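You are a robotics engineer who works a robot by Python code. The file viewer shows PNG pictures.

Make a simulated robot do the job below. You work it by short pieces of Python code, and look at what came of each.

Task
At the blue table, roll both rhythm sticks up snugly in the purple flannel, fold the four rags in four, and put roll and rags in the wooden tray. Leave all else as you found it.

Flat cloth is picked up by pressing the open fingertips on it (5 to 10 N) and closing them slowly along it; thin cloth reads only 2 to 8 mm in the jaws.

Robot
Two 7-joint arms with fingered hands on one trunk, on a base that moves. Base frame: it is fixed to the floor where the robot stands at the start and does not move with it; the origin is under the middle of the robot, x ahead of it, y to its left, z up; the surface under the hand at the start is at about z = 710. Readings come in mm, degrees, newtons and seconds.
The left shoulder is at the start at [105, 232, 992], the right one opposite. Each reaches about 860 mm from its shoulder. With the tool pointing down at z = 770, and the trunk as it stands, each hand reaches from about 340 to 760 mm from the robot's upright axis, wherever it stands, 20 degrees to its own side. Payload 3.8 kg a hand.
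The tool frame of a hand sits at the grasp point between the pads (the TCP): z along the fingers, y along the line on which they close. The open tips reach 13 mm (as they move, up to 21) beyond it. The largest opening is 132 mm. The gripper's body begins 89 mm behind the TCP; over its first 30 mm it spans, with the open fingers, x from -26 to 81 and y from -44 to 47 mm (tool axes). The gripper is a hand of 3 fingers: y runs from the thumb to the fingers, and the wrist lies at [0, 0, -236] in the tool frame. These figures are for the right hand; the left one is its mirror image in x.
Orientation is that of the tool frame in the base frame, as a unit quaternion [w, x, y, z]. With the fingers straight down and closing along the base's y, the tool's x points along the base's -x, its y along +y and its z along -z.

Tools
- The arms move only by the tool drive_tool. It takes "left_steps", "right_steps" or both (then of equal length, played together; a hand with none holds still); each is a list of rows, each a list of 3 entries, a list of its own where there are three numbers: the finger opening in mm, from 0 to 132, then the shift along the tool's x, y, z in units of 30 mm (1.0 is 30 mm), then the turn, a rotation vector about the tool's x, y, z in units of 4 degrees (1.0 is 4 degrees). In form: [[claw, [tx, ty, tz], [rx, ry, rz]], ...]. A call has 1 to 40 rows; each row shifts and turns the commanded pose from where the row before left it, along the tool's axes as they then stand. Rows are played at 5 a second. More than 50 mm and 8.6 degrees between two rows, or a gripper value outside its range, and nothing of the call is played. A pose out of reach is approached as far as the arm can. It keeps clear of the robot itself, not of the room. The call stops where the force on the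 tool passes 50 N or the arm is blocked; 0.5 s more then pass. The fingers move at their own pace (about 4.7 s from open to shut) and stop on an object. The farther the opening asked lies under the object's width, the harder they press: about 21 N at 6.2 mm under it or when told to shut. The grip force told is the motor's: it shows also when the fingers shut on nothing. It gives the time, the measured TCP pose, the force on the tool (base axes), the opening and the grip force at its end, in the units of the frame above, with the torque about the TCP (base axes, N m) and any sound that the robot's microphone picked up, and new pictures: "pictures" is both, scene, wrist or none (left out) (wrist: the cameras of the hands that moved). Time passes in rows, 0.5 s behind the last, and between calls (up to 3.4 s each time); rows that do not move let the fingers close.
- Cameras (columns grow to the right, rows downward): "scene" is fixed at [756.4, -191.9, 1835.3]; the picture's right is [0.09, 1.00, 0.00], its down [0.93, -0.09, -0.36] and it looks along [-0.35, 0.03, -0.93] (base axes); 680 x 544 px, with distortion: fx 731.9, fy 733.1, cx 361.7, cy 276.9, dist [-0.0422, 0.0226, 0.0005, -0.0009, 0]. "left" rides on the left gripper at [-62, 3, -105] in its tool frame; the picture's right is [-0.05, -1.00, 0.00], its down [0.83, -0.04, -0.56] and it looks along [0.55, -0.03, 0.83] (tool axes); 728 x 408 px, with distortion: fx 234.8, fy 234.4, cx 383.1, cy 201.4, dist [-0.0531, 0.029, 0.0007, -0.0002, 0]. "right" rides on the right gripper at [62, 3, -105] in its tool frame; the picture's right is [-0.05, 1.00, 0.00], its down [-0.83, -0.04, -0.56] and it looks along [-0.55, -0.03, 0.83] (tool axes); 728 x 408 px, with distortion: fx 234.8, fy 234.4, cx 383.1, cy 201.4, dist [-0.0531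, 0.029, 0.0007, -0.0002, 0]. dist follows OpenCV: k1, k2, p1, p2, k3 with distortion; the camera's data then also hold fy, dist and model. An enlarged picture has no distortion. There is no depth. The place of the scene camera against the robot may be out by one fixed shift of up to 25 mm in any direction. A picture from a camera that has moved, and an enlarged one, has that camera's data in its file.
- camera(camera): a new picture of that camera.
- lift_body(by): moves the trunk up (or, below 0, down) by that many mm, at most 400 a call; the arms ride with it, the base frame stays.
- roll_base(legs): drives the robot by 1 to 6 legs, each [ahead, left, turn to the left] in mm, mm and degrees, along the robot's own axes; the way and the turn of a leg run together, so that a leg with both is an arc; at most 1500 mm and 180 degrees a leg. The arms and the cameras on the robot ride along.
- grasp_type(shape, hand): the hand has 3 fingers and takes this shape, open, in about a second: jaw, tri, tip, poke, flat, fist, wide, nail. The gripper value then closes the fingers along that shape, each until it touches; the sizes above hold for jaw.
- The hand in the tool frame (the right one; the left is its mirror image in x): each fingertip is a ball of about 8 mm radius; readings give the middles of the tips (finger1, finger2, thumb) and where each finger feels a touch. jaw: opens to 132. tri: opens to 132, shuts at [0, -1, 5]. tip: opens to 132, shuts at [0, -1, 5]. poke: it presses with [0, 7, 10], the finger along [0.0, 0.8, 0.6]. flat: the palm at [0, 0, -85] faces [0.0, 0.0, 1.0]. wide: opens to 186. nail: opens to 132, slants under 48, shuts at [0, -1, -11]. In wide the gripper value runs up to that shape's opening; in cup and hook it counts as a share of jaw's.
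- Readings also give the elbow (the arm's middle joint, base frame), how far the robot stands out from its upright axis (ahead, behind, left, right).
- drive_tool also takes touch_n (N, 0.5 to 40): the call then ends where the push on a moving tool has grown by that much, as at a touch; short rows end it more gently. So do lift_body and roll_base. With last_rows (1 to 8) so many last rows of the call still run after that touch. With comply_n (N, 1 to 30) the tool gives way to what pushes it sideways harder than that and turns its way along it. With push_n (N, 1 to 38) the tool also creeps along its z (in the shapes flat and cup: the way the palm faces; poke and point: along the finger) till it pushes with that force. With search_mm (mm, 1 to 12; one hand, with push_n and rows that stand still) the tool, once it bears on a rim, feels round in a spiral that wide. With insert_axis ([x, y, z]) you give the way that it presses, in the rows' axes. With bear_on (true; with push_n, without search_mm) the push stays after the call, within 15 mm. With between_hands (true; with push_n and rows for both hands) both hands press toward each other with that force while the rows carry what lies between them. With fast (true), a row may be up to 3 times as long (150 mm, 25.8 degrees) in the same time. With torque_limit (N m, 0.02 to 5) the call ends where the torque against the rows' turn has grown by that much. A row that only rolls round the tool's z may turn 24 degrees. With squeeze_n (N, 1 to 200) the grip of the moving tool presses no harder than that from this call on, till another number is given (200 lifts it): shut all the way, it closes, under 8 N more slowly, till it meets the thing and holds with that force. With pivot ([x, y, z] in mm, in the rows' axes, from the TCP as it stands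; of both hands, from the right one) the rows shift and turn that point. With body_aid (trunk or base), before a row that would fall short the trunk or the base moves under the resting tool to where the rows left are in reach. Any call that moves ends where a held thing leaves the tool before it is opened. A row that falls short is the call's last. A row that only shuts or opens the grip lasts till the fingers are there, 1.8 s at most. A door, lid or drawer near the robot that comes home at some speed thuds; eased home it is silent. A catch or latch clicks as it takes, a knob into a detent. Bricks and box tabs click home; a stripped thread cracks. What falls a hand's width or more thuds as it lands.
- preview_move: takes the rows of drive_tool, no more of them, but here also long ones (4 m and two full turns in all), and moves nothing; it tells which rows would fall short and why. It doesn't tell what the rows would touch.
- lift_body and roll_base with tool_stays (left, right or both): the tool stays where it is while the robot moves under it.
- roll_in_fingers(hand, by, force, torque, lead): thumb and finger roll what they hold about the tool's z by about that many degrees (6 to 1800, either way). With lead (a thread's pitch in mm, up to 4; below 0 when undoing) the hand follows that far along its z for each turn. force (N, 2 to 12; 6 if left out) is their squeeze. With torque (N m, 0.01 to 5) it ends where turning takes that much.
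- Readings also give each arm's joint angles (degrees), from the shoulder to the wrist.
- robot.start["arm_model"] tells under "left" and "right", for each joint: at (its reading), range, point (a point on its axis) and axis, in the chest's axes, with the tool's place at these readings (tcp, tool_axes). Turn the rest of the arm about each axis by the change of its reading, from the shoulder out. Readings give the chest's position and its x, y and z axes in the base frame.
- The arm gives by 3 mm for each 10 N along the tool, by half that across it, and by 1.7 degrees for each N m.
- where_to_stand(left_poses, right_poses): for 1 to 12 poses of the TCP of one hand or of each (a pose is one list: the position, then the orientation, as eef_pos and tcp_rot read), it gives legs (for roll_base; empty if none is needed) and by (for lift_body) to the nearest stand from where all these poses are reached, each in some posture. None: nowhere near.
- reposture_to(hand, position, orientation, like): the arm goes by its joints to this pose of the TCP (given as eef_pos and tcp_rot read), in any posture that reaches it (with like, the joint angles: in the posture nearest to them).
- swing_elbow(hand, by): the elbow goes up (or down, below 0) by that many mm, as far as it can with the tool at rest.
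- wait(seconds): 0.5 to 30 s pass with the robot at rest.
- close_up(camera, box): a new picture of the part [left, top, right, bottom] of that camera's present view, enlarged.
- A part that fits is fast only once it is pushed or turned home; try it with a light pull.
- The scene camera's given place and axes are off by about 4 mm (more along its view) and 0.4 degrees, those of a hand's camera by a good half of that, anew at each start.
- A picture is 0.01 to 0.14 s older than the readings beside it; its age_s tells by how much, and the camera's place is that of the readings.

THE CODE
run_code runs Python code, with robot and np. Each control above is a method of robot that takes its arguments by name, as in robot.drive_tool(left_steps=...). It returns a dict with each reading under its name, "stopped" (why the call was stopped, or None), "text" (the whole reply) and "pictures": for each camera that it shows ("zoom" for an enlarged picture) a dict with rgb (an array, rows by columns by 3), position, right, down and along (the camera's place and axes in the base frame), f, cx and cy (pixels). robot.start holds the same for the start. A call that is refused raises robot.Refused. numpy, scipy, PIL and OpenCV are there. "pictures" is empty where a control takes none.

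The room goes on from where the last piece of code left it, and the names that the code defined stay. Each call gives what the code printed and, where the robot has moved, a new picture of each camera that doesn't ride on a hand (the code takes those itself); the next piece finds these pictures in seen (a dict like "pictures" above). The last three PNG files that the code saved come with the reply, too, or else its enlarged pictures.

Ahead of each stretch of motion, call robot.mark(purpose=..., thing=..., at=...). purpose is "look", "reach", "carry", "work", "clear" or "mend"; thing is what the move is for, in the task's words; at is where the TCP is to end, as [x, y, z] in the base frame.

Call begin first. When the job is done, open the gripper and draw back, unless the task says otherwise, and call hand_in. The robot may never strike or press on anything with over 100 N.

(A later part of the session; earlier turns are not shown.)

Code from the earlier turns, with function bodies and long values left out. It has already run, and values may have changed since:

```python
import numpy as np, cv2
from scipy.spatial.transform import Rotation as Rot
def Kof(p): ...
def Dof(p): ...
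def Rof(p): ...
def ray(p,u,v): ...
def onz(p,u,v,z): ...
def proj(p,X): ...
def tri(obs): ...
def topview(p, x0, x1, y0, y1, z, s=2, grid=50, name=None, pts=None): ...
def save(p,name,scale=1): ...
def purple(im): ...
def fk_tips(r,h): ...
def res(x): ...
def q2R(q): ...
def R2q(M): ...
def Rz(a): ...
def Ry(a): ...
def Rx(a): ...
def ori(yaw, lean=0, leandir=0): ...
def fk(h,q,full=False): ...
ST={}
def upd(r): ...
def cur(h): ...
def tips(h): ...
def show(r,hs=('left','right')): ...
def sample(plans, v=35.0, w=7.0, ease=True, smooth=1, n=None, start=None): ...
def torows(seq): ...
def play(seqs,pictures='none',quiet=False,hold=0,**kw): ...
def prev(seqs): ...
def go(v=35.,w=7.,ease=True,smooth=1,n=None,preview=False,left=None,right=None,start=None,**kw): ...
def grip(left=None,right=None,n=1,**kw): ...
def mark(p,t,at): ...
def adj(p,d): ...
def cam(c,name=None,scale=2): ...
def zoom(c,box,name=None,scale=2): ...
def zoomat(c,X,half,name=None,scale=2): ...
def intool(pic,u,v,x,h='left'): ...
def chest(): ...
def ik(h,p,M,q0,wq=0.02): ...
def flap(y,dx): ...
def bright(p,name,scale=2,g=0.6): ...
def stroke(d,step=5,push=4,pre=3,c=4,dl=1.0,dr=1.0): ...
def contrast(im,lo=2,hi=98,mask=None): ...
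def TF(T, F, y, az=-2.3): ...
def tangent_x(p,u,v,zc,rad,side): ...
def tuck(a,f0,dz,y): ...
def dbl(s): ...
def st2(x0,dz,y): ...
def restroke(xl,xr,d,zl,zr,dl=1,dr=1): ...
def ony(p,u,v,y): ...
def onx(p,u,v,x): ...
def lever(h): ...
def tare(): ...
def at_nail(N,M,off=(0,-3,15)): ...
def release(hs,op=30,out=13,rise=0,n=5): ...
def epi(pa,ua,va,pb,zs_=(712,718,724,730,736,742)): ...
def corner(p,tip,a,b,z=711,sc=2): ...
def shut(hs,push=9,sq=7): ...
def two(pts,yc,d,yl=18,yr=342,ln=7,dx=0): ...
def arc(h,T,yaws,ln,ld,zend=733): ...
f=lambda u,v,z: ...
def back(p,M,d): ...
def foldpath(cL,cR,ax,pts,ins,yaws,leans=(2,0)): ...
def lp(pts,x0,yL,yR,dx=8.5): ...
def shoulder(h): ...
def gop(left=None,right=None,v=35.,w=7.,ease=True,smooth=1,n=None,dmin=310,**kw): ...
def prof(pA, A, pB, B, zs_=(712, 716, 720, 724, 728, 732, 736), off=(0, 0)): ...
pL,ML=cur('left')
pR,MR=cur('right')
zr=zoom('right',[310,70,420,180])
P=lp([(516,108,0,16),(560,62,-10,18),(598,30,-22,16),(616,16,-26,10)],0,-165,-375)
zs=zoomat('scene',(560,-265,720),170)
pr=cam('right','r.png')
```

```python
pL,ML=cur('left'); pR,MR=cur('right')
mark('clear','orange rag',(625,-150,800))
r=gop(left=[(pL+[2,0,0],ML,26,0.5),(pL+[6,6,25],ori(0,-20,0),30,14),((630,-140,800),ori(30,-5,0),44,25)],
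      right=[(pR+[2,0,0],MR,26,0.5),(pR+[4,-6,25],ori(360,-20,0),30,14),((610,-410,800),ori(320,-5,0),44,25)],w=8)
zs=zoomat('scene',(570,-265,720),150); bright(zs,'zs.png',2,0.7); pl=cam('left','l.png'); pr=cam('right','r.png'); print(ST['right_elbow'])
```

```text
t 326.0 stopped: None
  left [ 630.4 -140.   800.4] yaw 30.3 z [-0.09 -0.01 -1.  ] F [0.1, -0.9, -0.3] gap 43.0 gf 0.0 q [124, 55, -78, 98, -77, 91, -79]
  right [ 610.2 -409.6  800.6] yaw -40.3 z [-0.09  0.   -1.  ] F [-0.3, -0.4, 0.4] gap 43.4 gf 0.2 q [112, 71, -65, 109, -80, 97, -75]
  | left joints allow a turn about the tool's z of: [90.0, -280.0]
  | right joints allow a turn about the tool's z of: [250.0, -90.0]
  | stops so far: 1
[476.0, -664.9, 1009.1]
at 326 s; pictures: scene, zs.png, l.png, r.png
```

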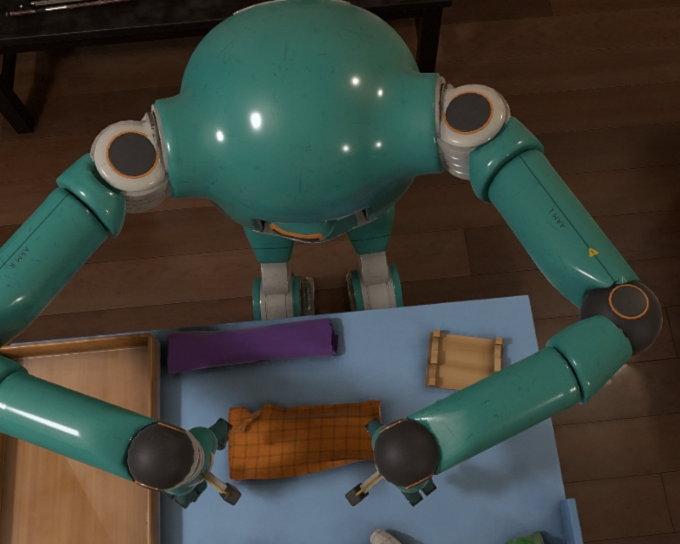

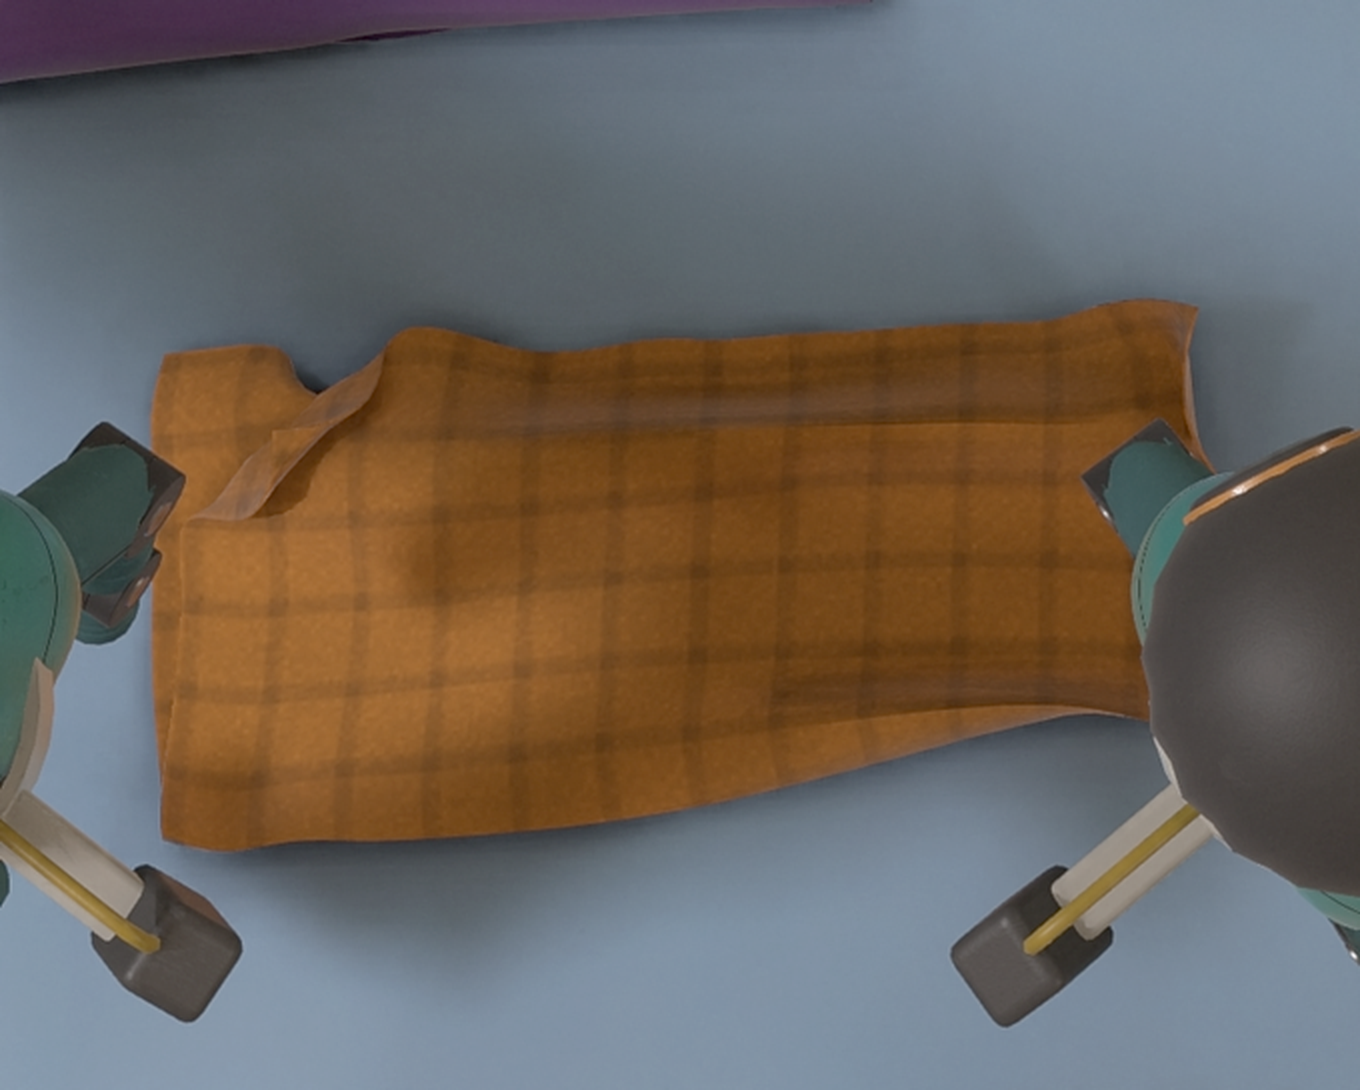

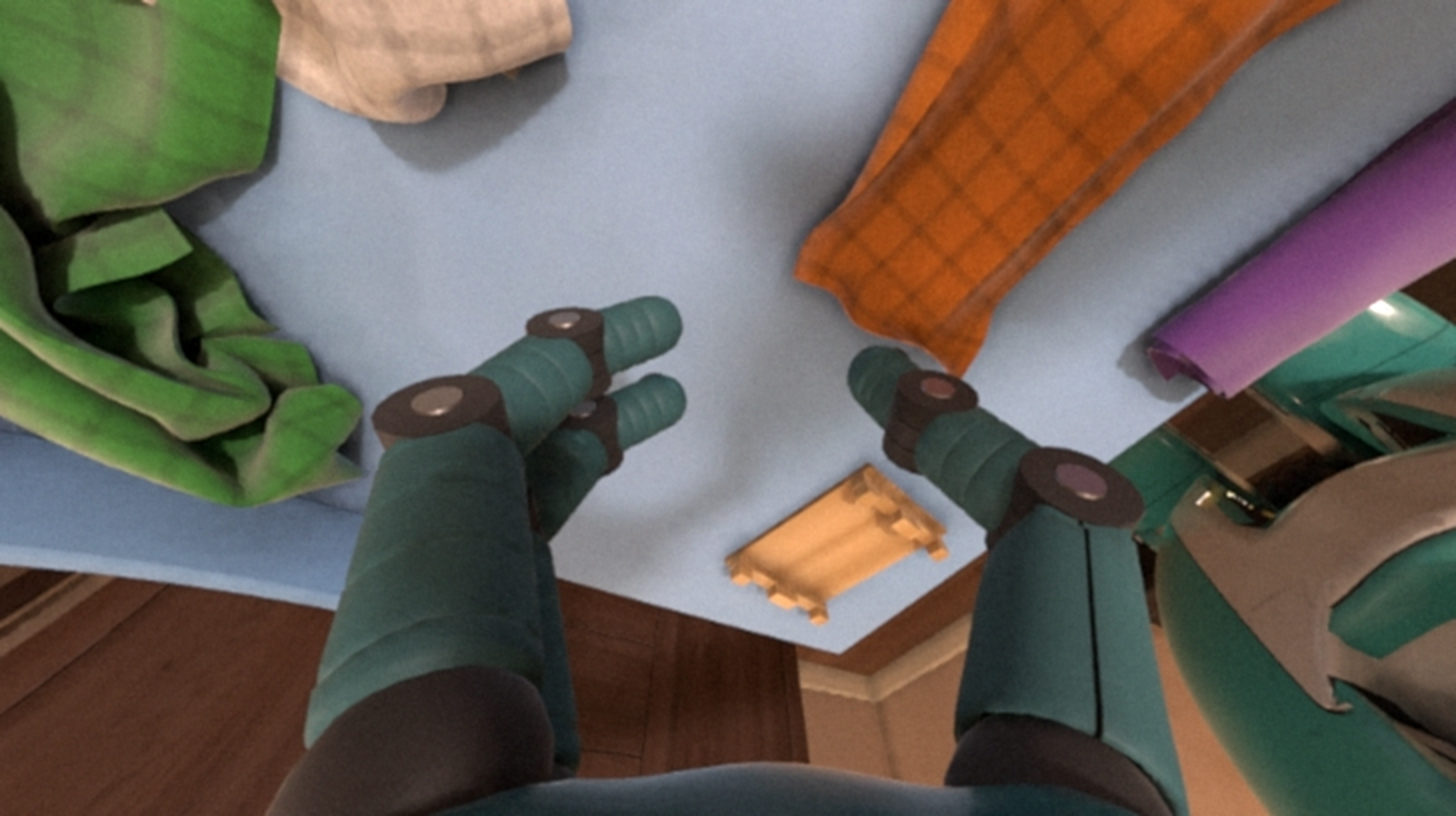

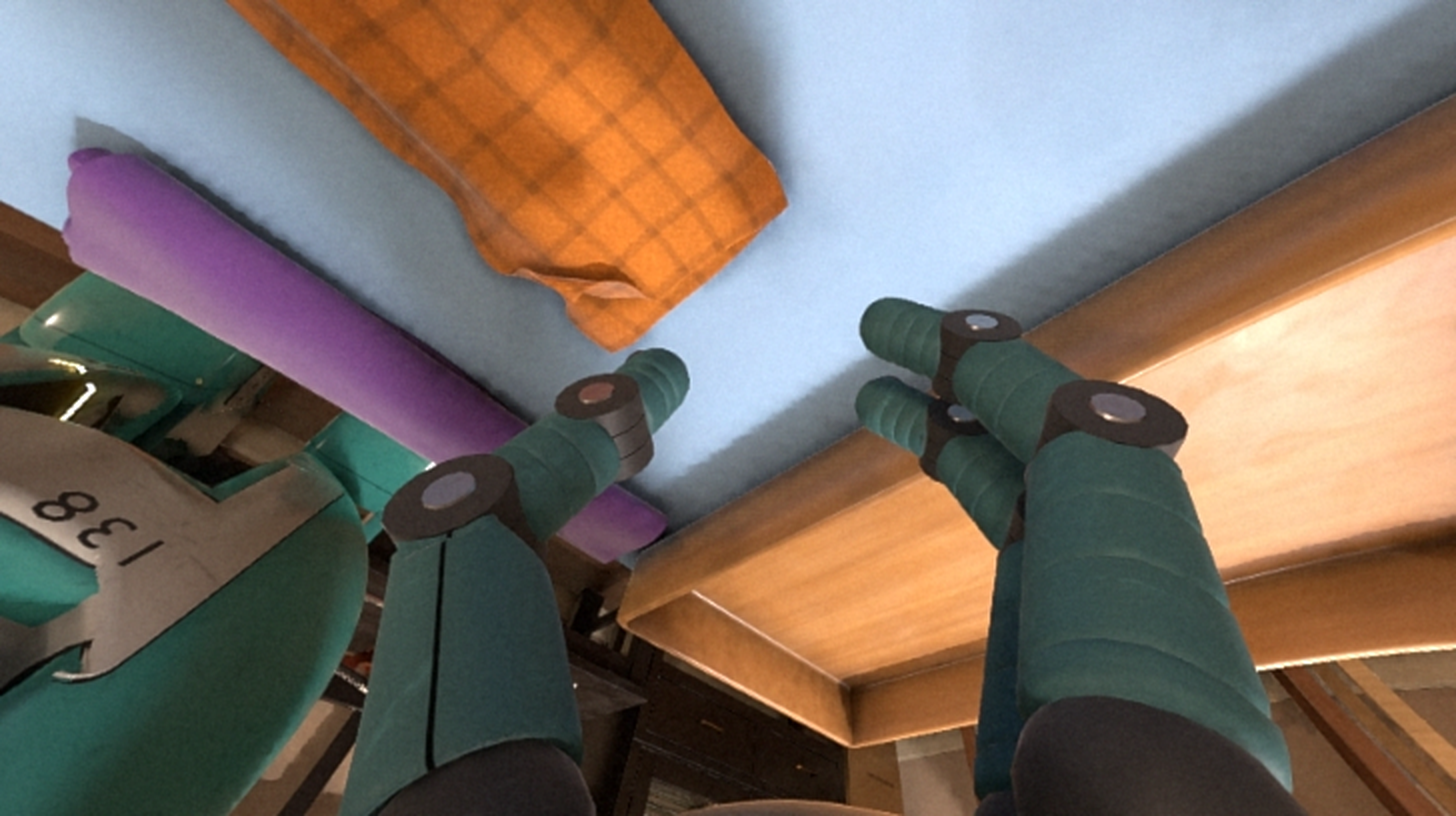

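```python
N=onz(zs,722/2,340/2,718); F=onz(zs,697/2,807/2,713); print(N,F)
for px in ((165,355),(162,838),(1197,307),(275,430)): print(onz(zs,px[0]/2,px[1]/2,712))
mark('reach','orange rag',(N[0]+16+8,N[1]-11,775))
Rr=[((575,-390,815),ori(240,0,0),44,25),((540,-345,812),ori(160,0,0),44,25),((N[0]+2+8,N[1]-11-10,790),ori(92,3,0),44,25)]
Ll=[((632,-160,805),ori(50,0,0),44,25),((630,-190,805),ori(72,2,180),44,25),((F[0]+5,F[1]+35,795),ori(90,4,180),44,25)]
go(left=Ll,right=Rr,w=16,preview=True)
```

```text
[ 524.12408532 -253.91338519  718.        ] [ 624.88054473 -267.73070151  713.        ]
[ 513.14548348 -380.053168    712.        ]
[ 619.1697397  -384.85057819  712.        ]
[ 526.69430981 -146.34597295  712.        ]
[ 532.68763946 -356.04187989  712.        ]
preview: every row is in reach
left fingertips at the last pose, as now bent (base frame): [[641.0, -203.0, 789.0], [617.0, -202.0, 790.0], [629.0, -264.0, 790.0]]
right fingertips at the last pose, as now bent (base frame): [[521.0, -246.0, 783.0], [545.0, -245.0, 784.0], [535.0, -306.0, 785.0]]
at 326 s; pictures: scene
```

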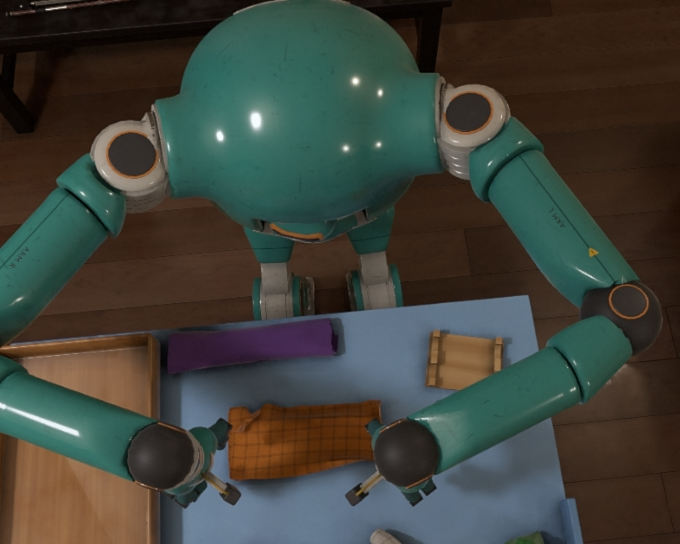

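```python
r=gop(left=Ll,right=Rr,w=16,fast=True)
pr=cam('right','r.png'); zr=zoom('right',[130,60,630,340]); bright(zr,'zr.png',2,0.85); pl=cam('left','l.png'); print(ST['right_elbow'])
```

```text
t 330.7 stopped: None
  left [ 629.4 -232.7  794.9] yaw 89.6 z [-0.07  0.01 -1.  ] F [-0.1, -0.5, -0.3] gap 43.0 gf 0.1 q [130, 40, -83, 88, -76, 88, -15]
  right [ 533.8 -274.9  788.6] yaw 92.2 z [ 0.05 -0.01 -1.  ] F [-0.3, -0.5, 0.4] gap 43.4 gf 0.1 q [168, 45, -128, 123, -62, 47, 172]
  | left joints allow a turn about the tool's z of: [160.0, -220.0]
  | right joints allow a turn about the tool's z of: [0.0, -350.0]
  | stops so far: 1
[461.2, -495.2, 1216.0]
at 331 s; pictures: scene, r.png, zr.png, l.png
```

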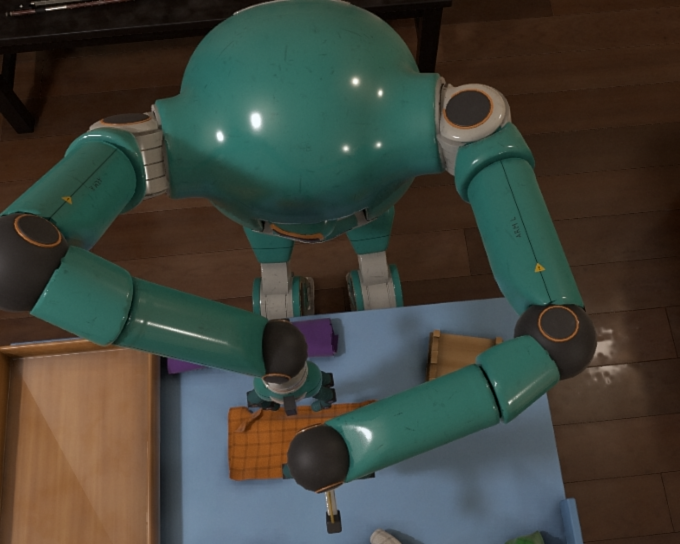

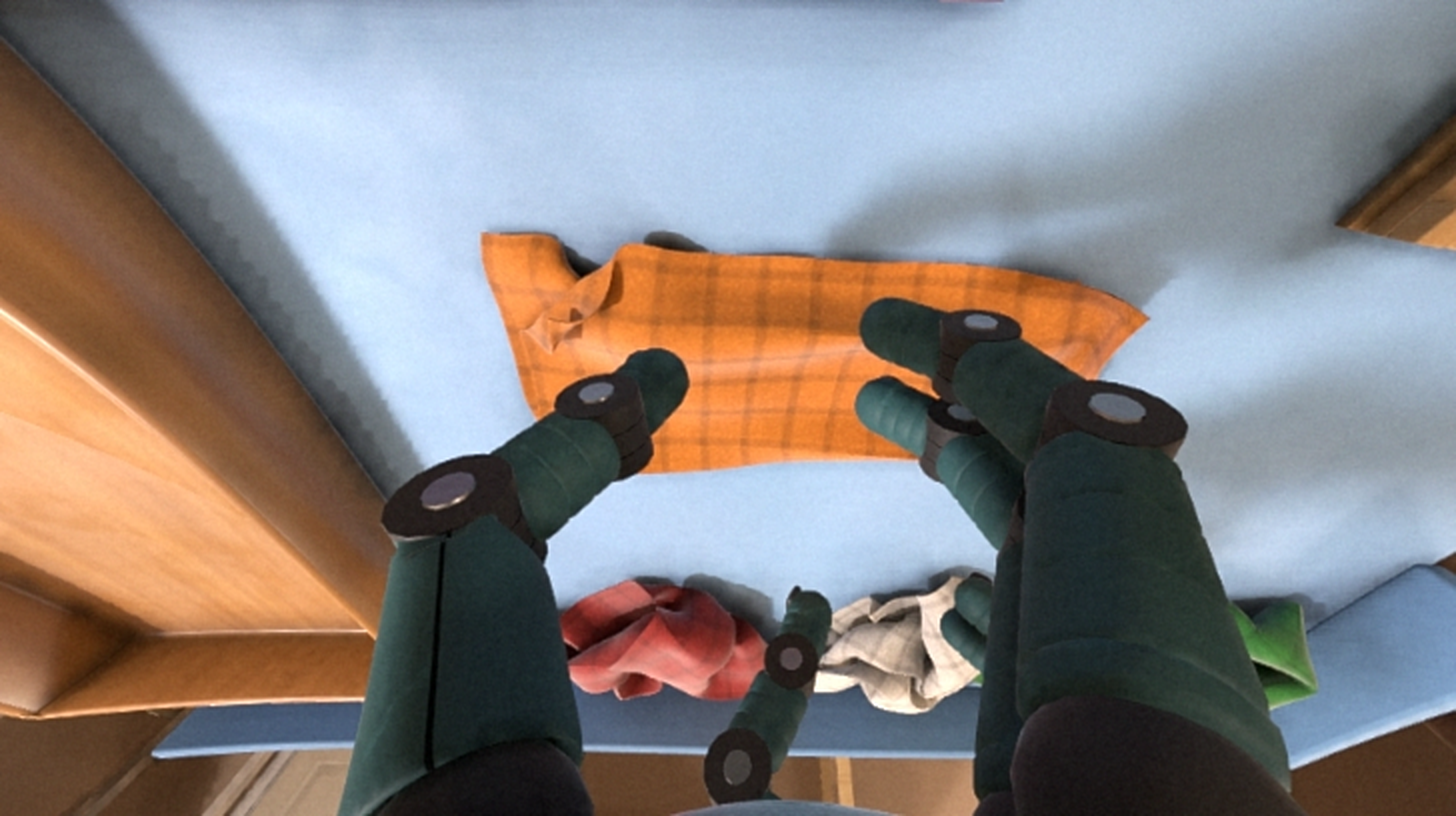

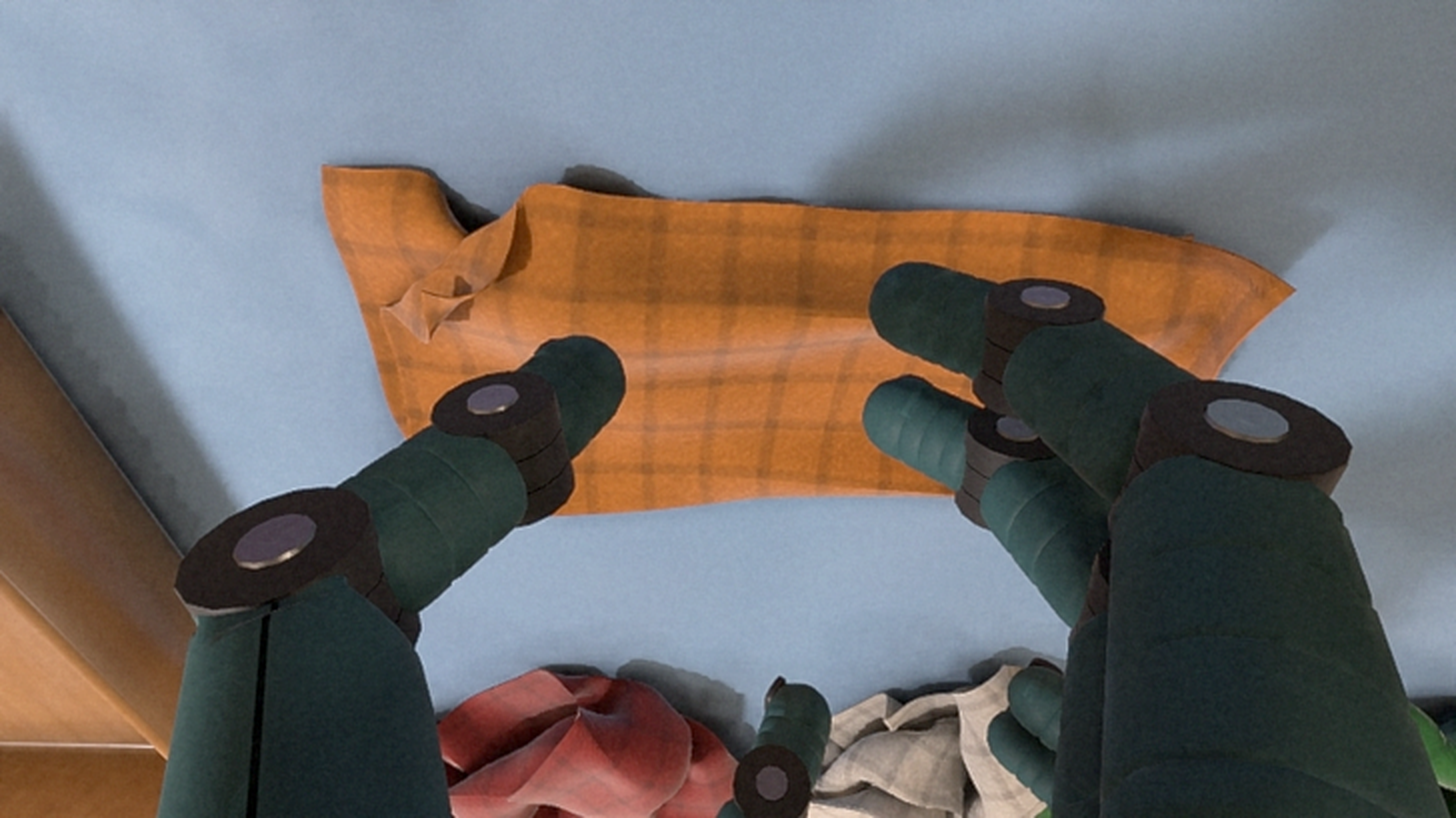

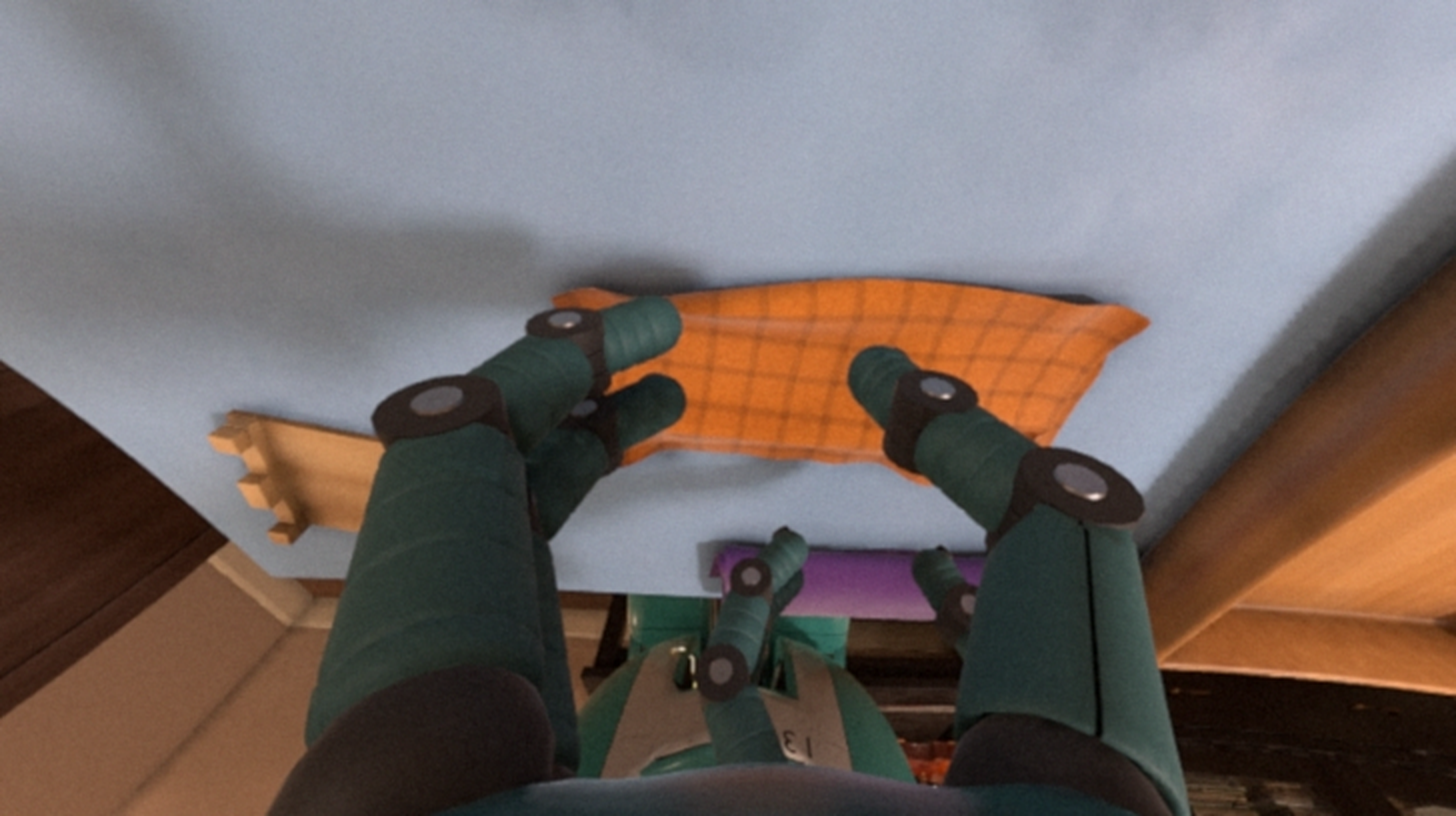

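```python
z1=zoom('right',[225,95,375,180]); bright(z1,'z1.png',2,0.7); z2=zoom('right',[440,110,590,195]); bright(z2,'z2.png',2,0.7)
z3=zoomat('scene',(565,-150,715),75); bright(z3,'z3.png',2,0.6)
```

```text
at 331 s; pictures: z1.png, z2.png, z3.png
```

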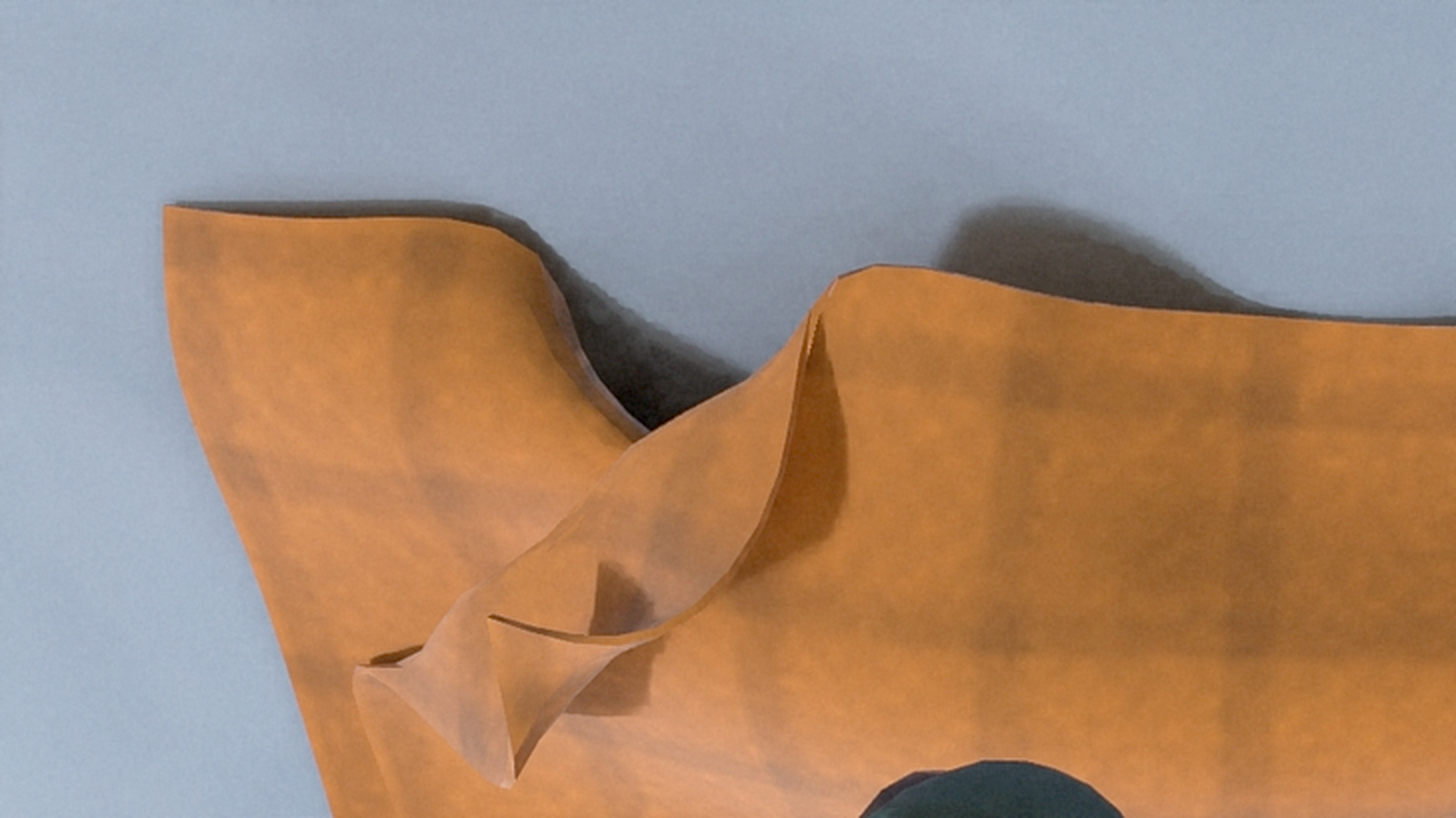

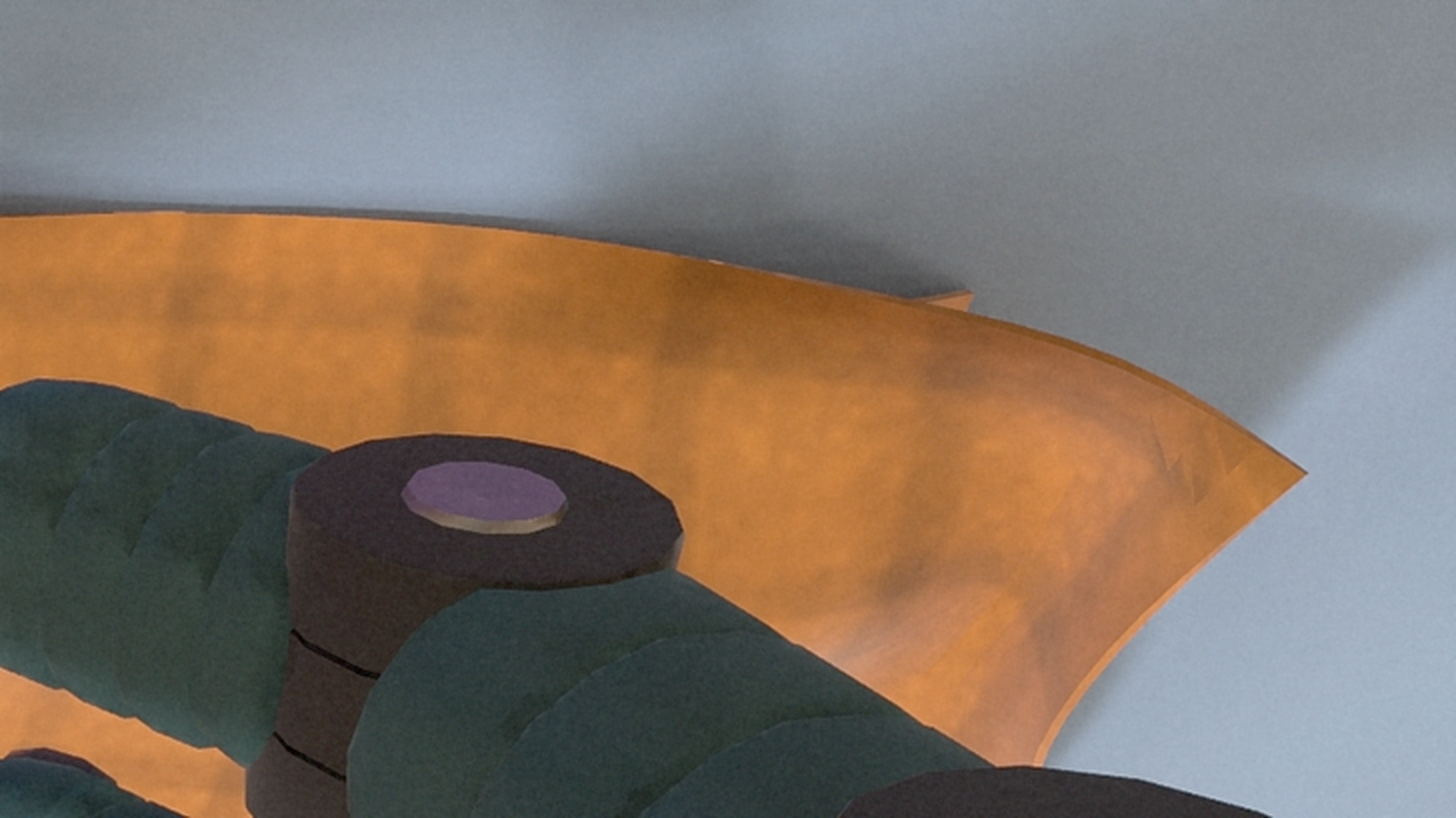

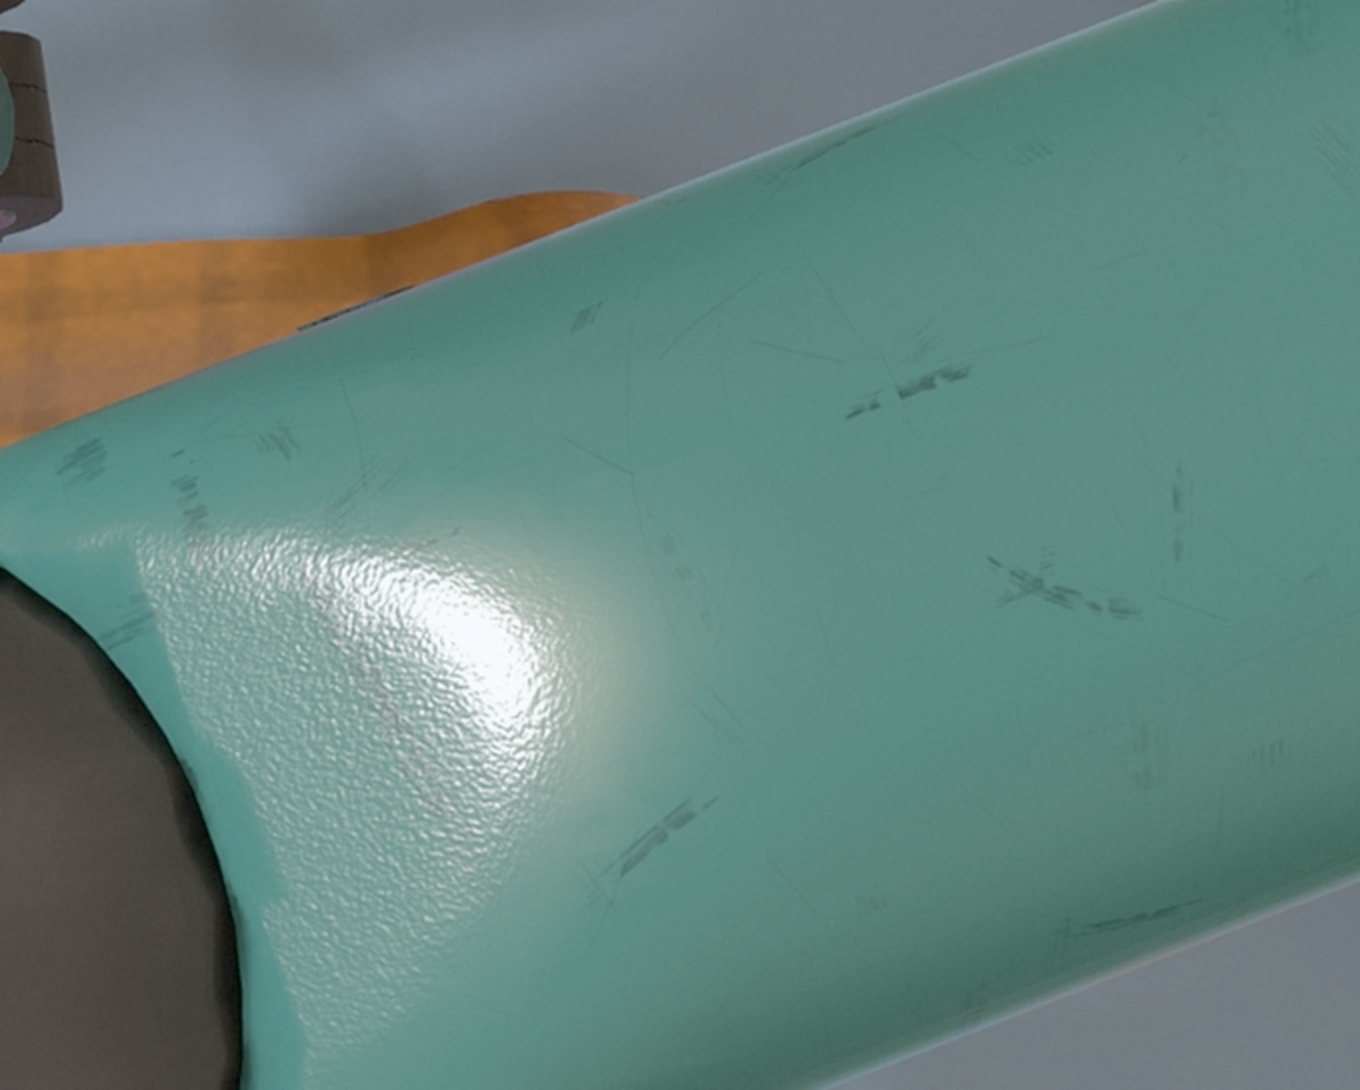

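```python
for nm,px,z in (('L6near',(810,207),716),('L6b',(800,300),724),('L6c',(775,425),713),('far',(762,497),713),('lowR',(323,166),711)): print(nm,onz(zr,px[0]/2,px[1]/2,z).round(1))
print('lowL',onz(z2,972/2,292/2,711).round(1),'upL',onz(z2,1306/2,472/2,730).round(1))
zl=zoom('left',[260,100,600,260]); bright(zl,'zl.png',2,0.8)
for nm,px,z in (('farR',(1150,322),716),('farL',(553,303),716),('mid',(830,280),713)): print(nm,onz(pl,px[0]/2,px[1]/2,z).round(1))
```

```text
L6near [ 528.2 -255.9  716. ]
L6b [ 551.1 -258.1  724. ]
L6c [ 602.8 -263.4  713. ]
far [ 635.9 -267.4  713. ]
lowR [ 517.5 -383.1  711. ]
lowL [ 539.  -149.1  711. ] upL [ 546.4 -130.2  730. ]
farR [ 614.3 -397.8  716. ]
farL [ 609.9 -143.8  716. ]
mid [ 624.  -258.5  713. ]
at 331 s; pictures: zl.png
```

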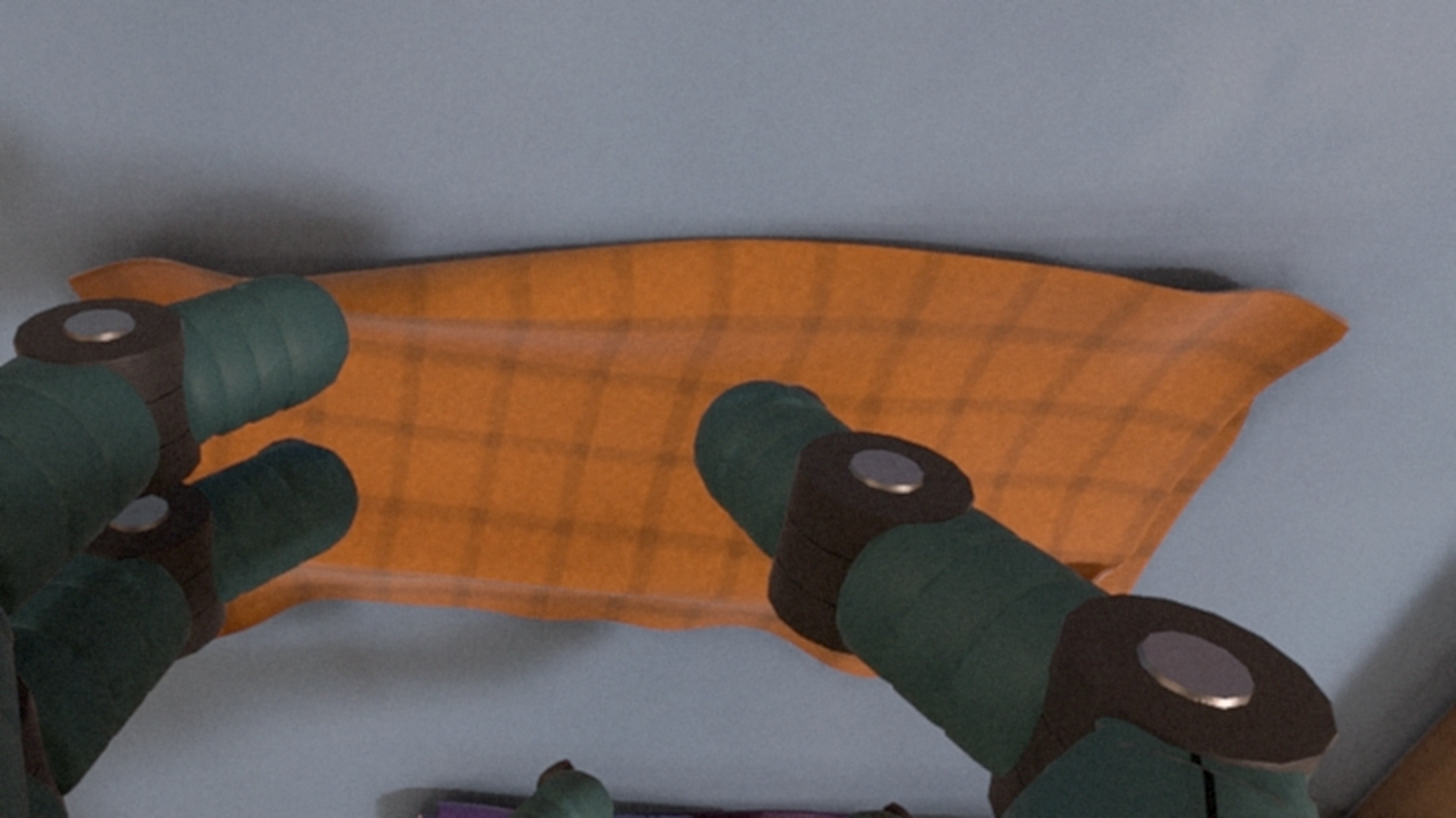

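```python
T=(574,-266,730)
mark('reach','orange rag',T)
r=gop(left=[((625,-240,792),ori(90,3,180),52,25),((590,-262,770),ori(88,0,0),56,25),((575,-266,745),ori(87,0,0),56,20),(T,ori(87,0.4,0),56,12)],
      right=[((530,-345,800),ori(140,0,0),44,30),((550,-420,815),ori(200,0,0),44,30),((570,-450,825),ori(235,0,0),44,30),((580,-460,830),ori(255,0,0),44,30)],w=15,fast=True)
print(ST['right_elbow'])
tare(); r=grip(left=56,n=4,push_n=9); print(lever('left')); print(tips('left').round(1))
zl=zoom('left',[180,60,620,307]); bright(zl,'zl0.png',2,0.8)
```

```text
t 333.6 stopped: None
  left [ 574.  -266.3  729.4] yaw 87.2 z [ 0.01 -0.01 -1.  ] F [-0.2, -0.6, -0.4] gap 55.4 gf 0.0 q [127, 36, -87, 101, -86, 78, -1]
  right [ 580.1 -460.6  830.3] yaw -104.9 z [ 0.  0. -1.] F [-0.1, -0.4, 0.3] gap 43.4 gf 0.1 q [142, 87, -100, 120, -72, 82, -15]
  | left joints allow a turn about the tool's z of: [170.0, -170.0]
  | right joints allow a turn about the tool's z of: [190.0, -160.0]
  | stops so far: 1
[407.0, -702.0, 1101.1]
t 334.7 stopped: None
  left [ 573.9 -266.6  723.2] yaw 87.3 z [ 0.01 -0.   -1.  ] F [-0.9, 0.3, 10.3] gap 55.9 gf 0.1 q [127, 36, -88, 101, -87, 78, -1]
  | left_mean force: [-0.39, -0.23, 4.9]
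  | right_mean force: [-0.16, -0.56, 0.23]
  | left joints allow a turn about the tool's z of: [170.0, -170.0]
  | stops so far: 1
Fz 10.3 lever y 28 x 3
[[ 587.3 -230.8  719.4]
 [ 563.9 -230.2  718.3]
 [ 572.8 -303.3  718.9]]
at 335 s; pictures: scene, zl0.png
```

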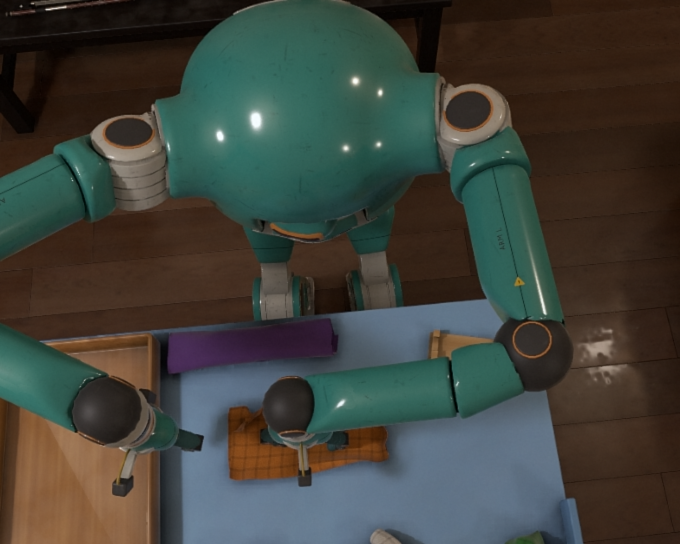

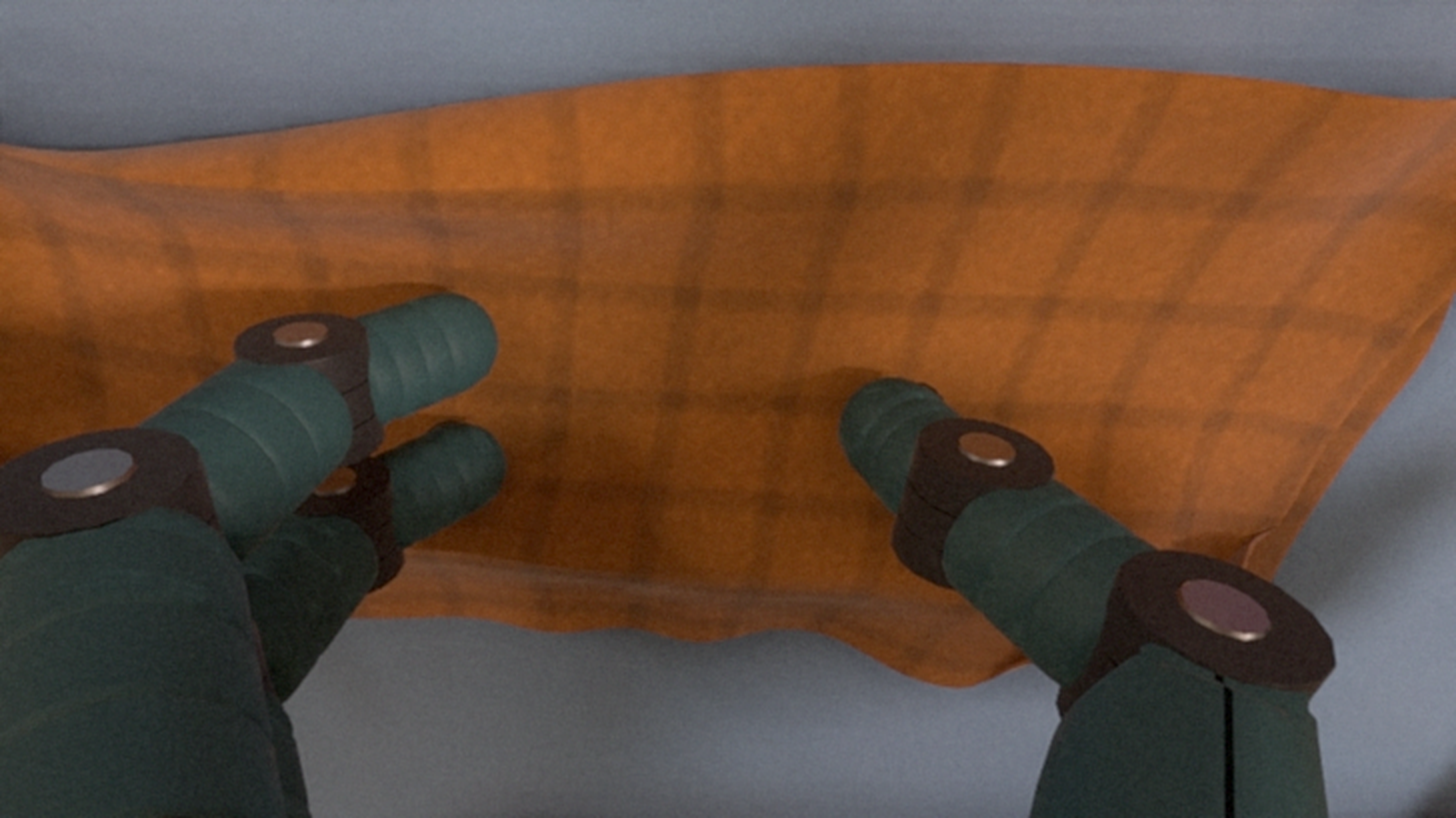

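```python
mark('work','orange rag',cur('left')[0])
p,M=cur('left'); M2=Rot.from_rotvec([np.radians(0.8),0,0]).as_matrix()@M; print(M2[:,2],M2[:,1])
r=play({'left':[(p,M,56),(p,M2,56),(p,M2,56)]},push_n=9); print(lever('left'))
print(shut(['left'],push=9,sq=12))
zl=zoom('left',[180,60,620,307]); bright(zl,'zl.png',2,0.8); print(tips('left').round(1))
zs=zoomat('scene',(570,-265,720),130); bright(zs,'zs.png',2,0.7); pr=cam('right','r.png')
```

```text
[ 0.01399126  0.01362506 -0.99980928] [0.04797002 0.99874667 0.01428186]
t 335.6 stopped: None
  left [ 574.  -267.1  723.5] yaw 87.4 z [ 0.01  0.01 -1.  ] F [-0.4, 0.1, 9.1] gap 55.6 gf 0.0 q [127, 35, -88, 100, -86, 79, -1]
  | left joints allow a turn about the tool's z of: [170.0, -170.0]
  | stops so far: 1
Fz 9.1 lever y 27 x 3
t 339.4 stopped: None
  left [ 574.5 -267.6  723.7] yaw 87.3 z [ 0.01  0.   -1.  ] F [0.8, -2.1, 7.8] gap 0.0 gf 12.3 q [127, 35, -88, 100, -86, 79, -1]
  | left_mean force: [-0.19, -1.62, 7.21]
  | left_touch: [-, -, [5.3, -10.6, 14.8]]
  | right_mean force: [-0.08, -0.59, 0.17]
  | left joints allow a turn about the tool's z of: [170.0, -170.0]
  | stops so far: 1
True
[[ 587.6 -263.1  718.5]
 [ 562.6 -261.3  718.3]
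 [ 574.  -277.7  718.8]]
at 339 s; pictures: scene, zl.png, zs.png, r.png
```

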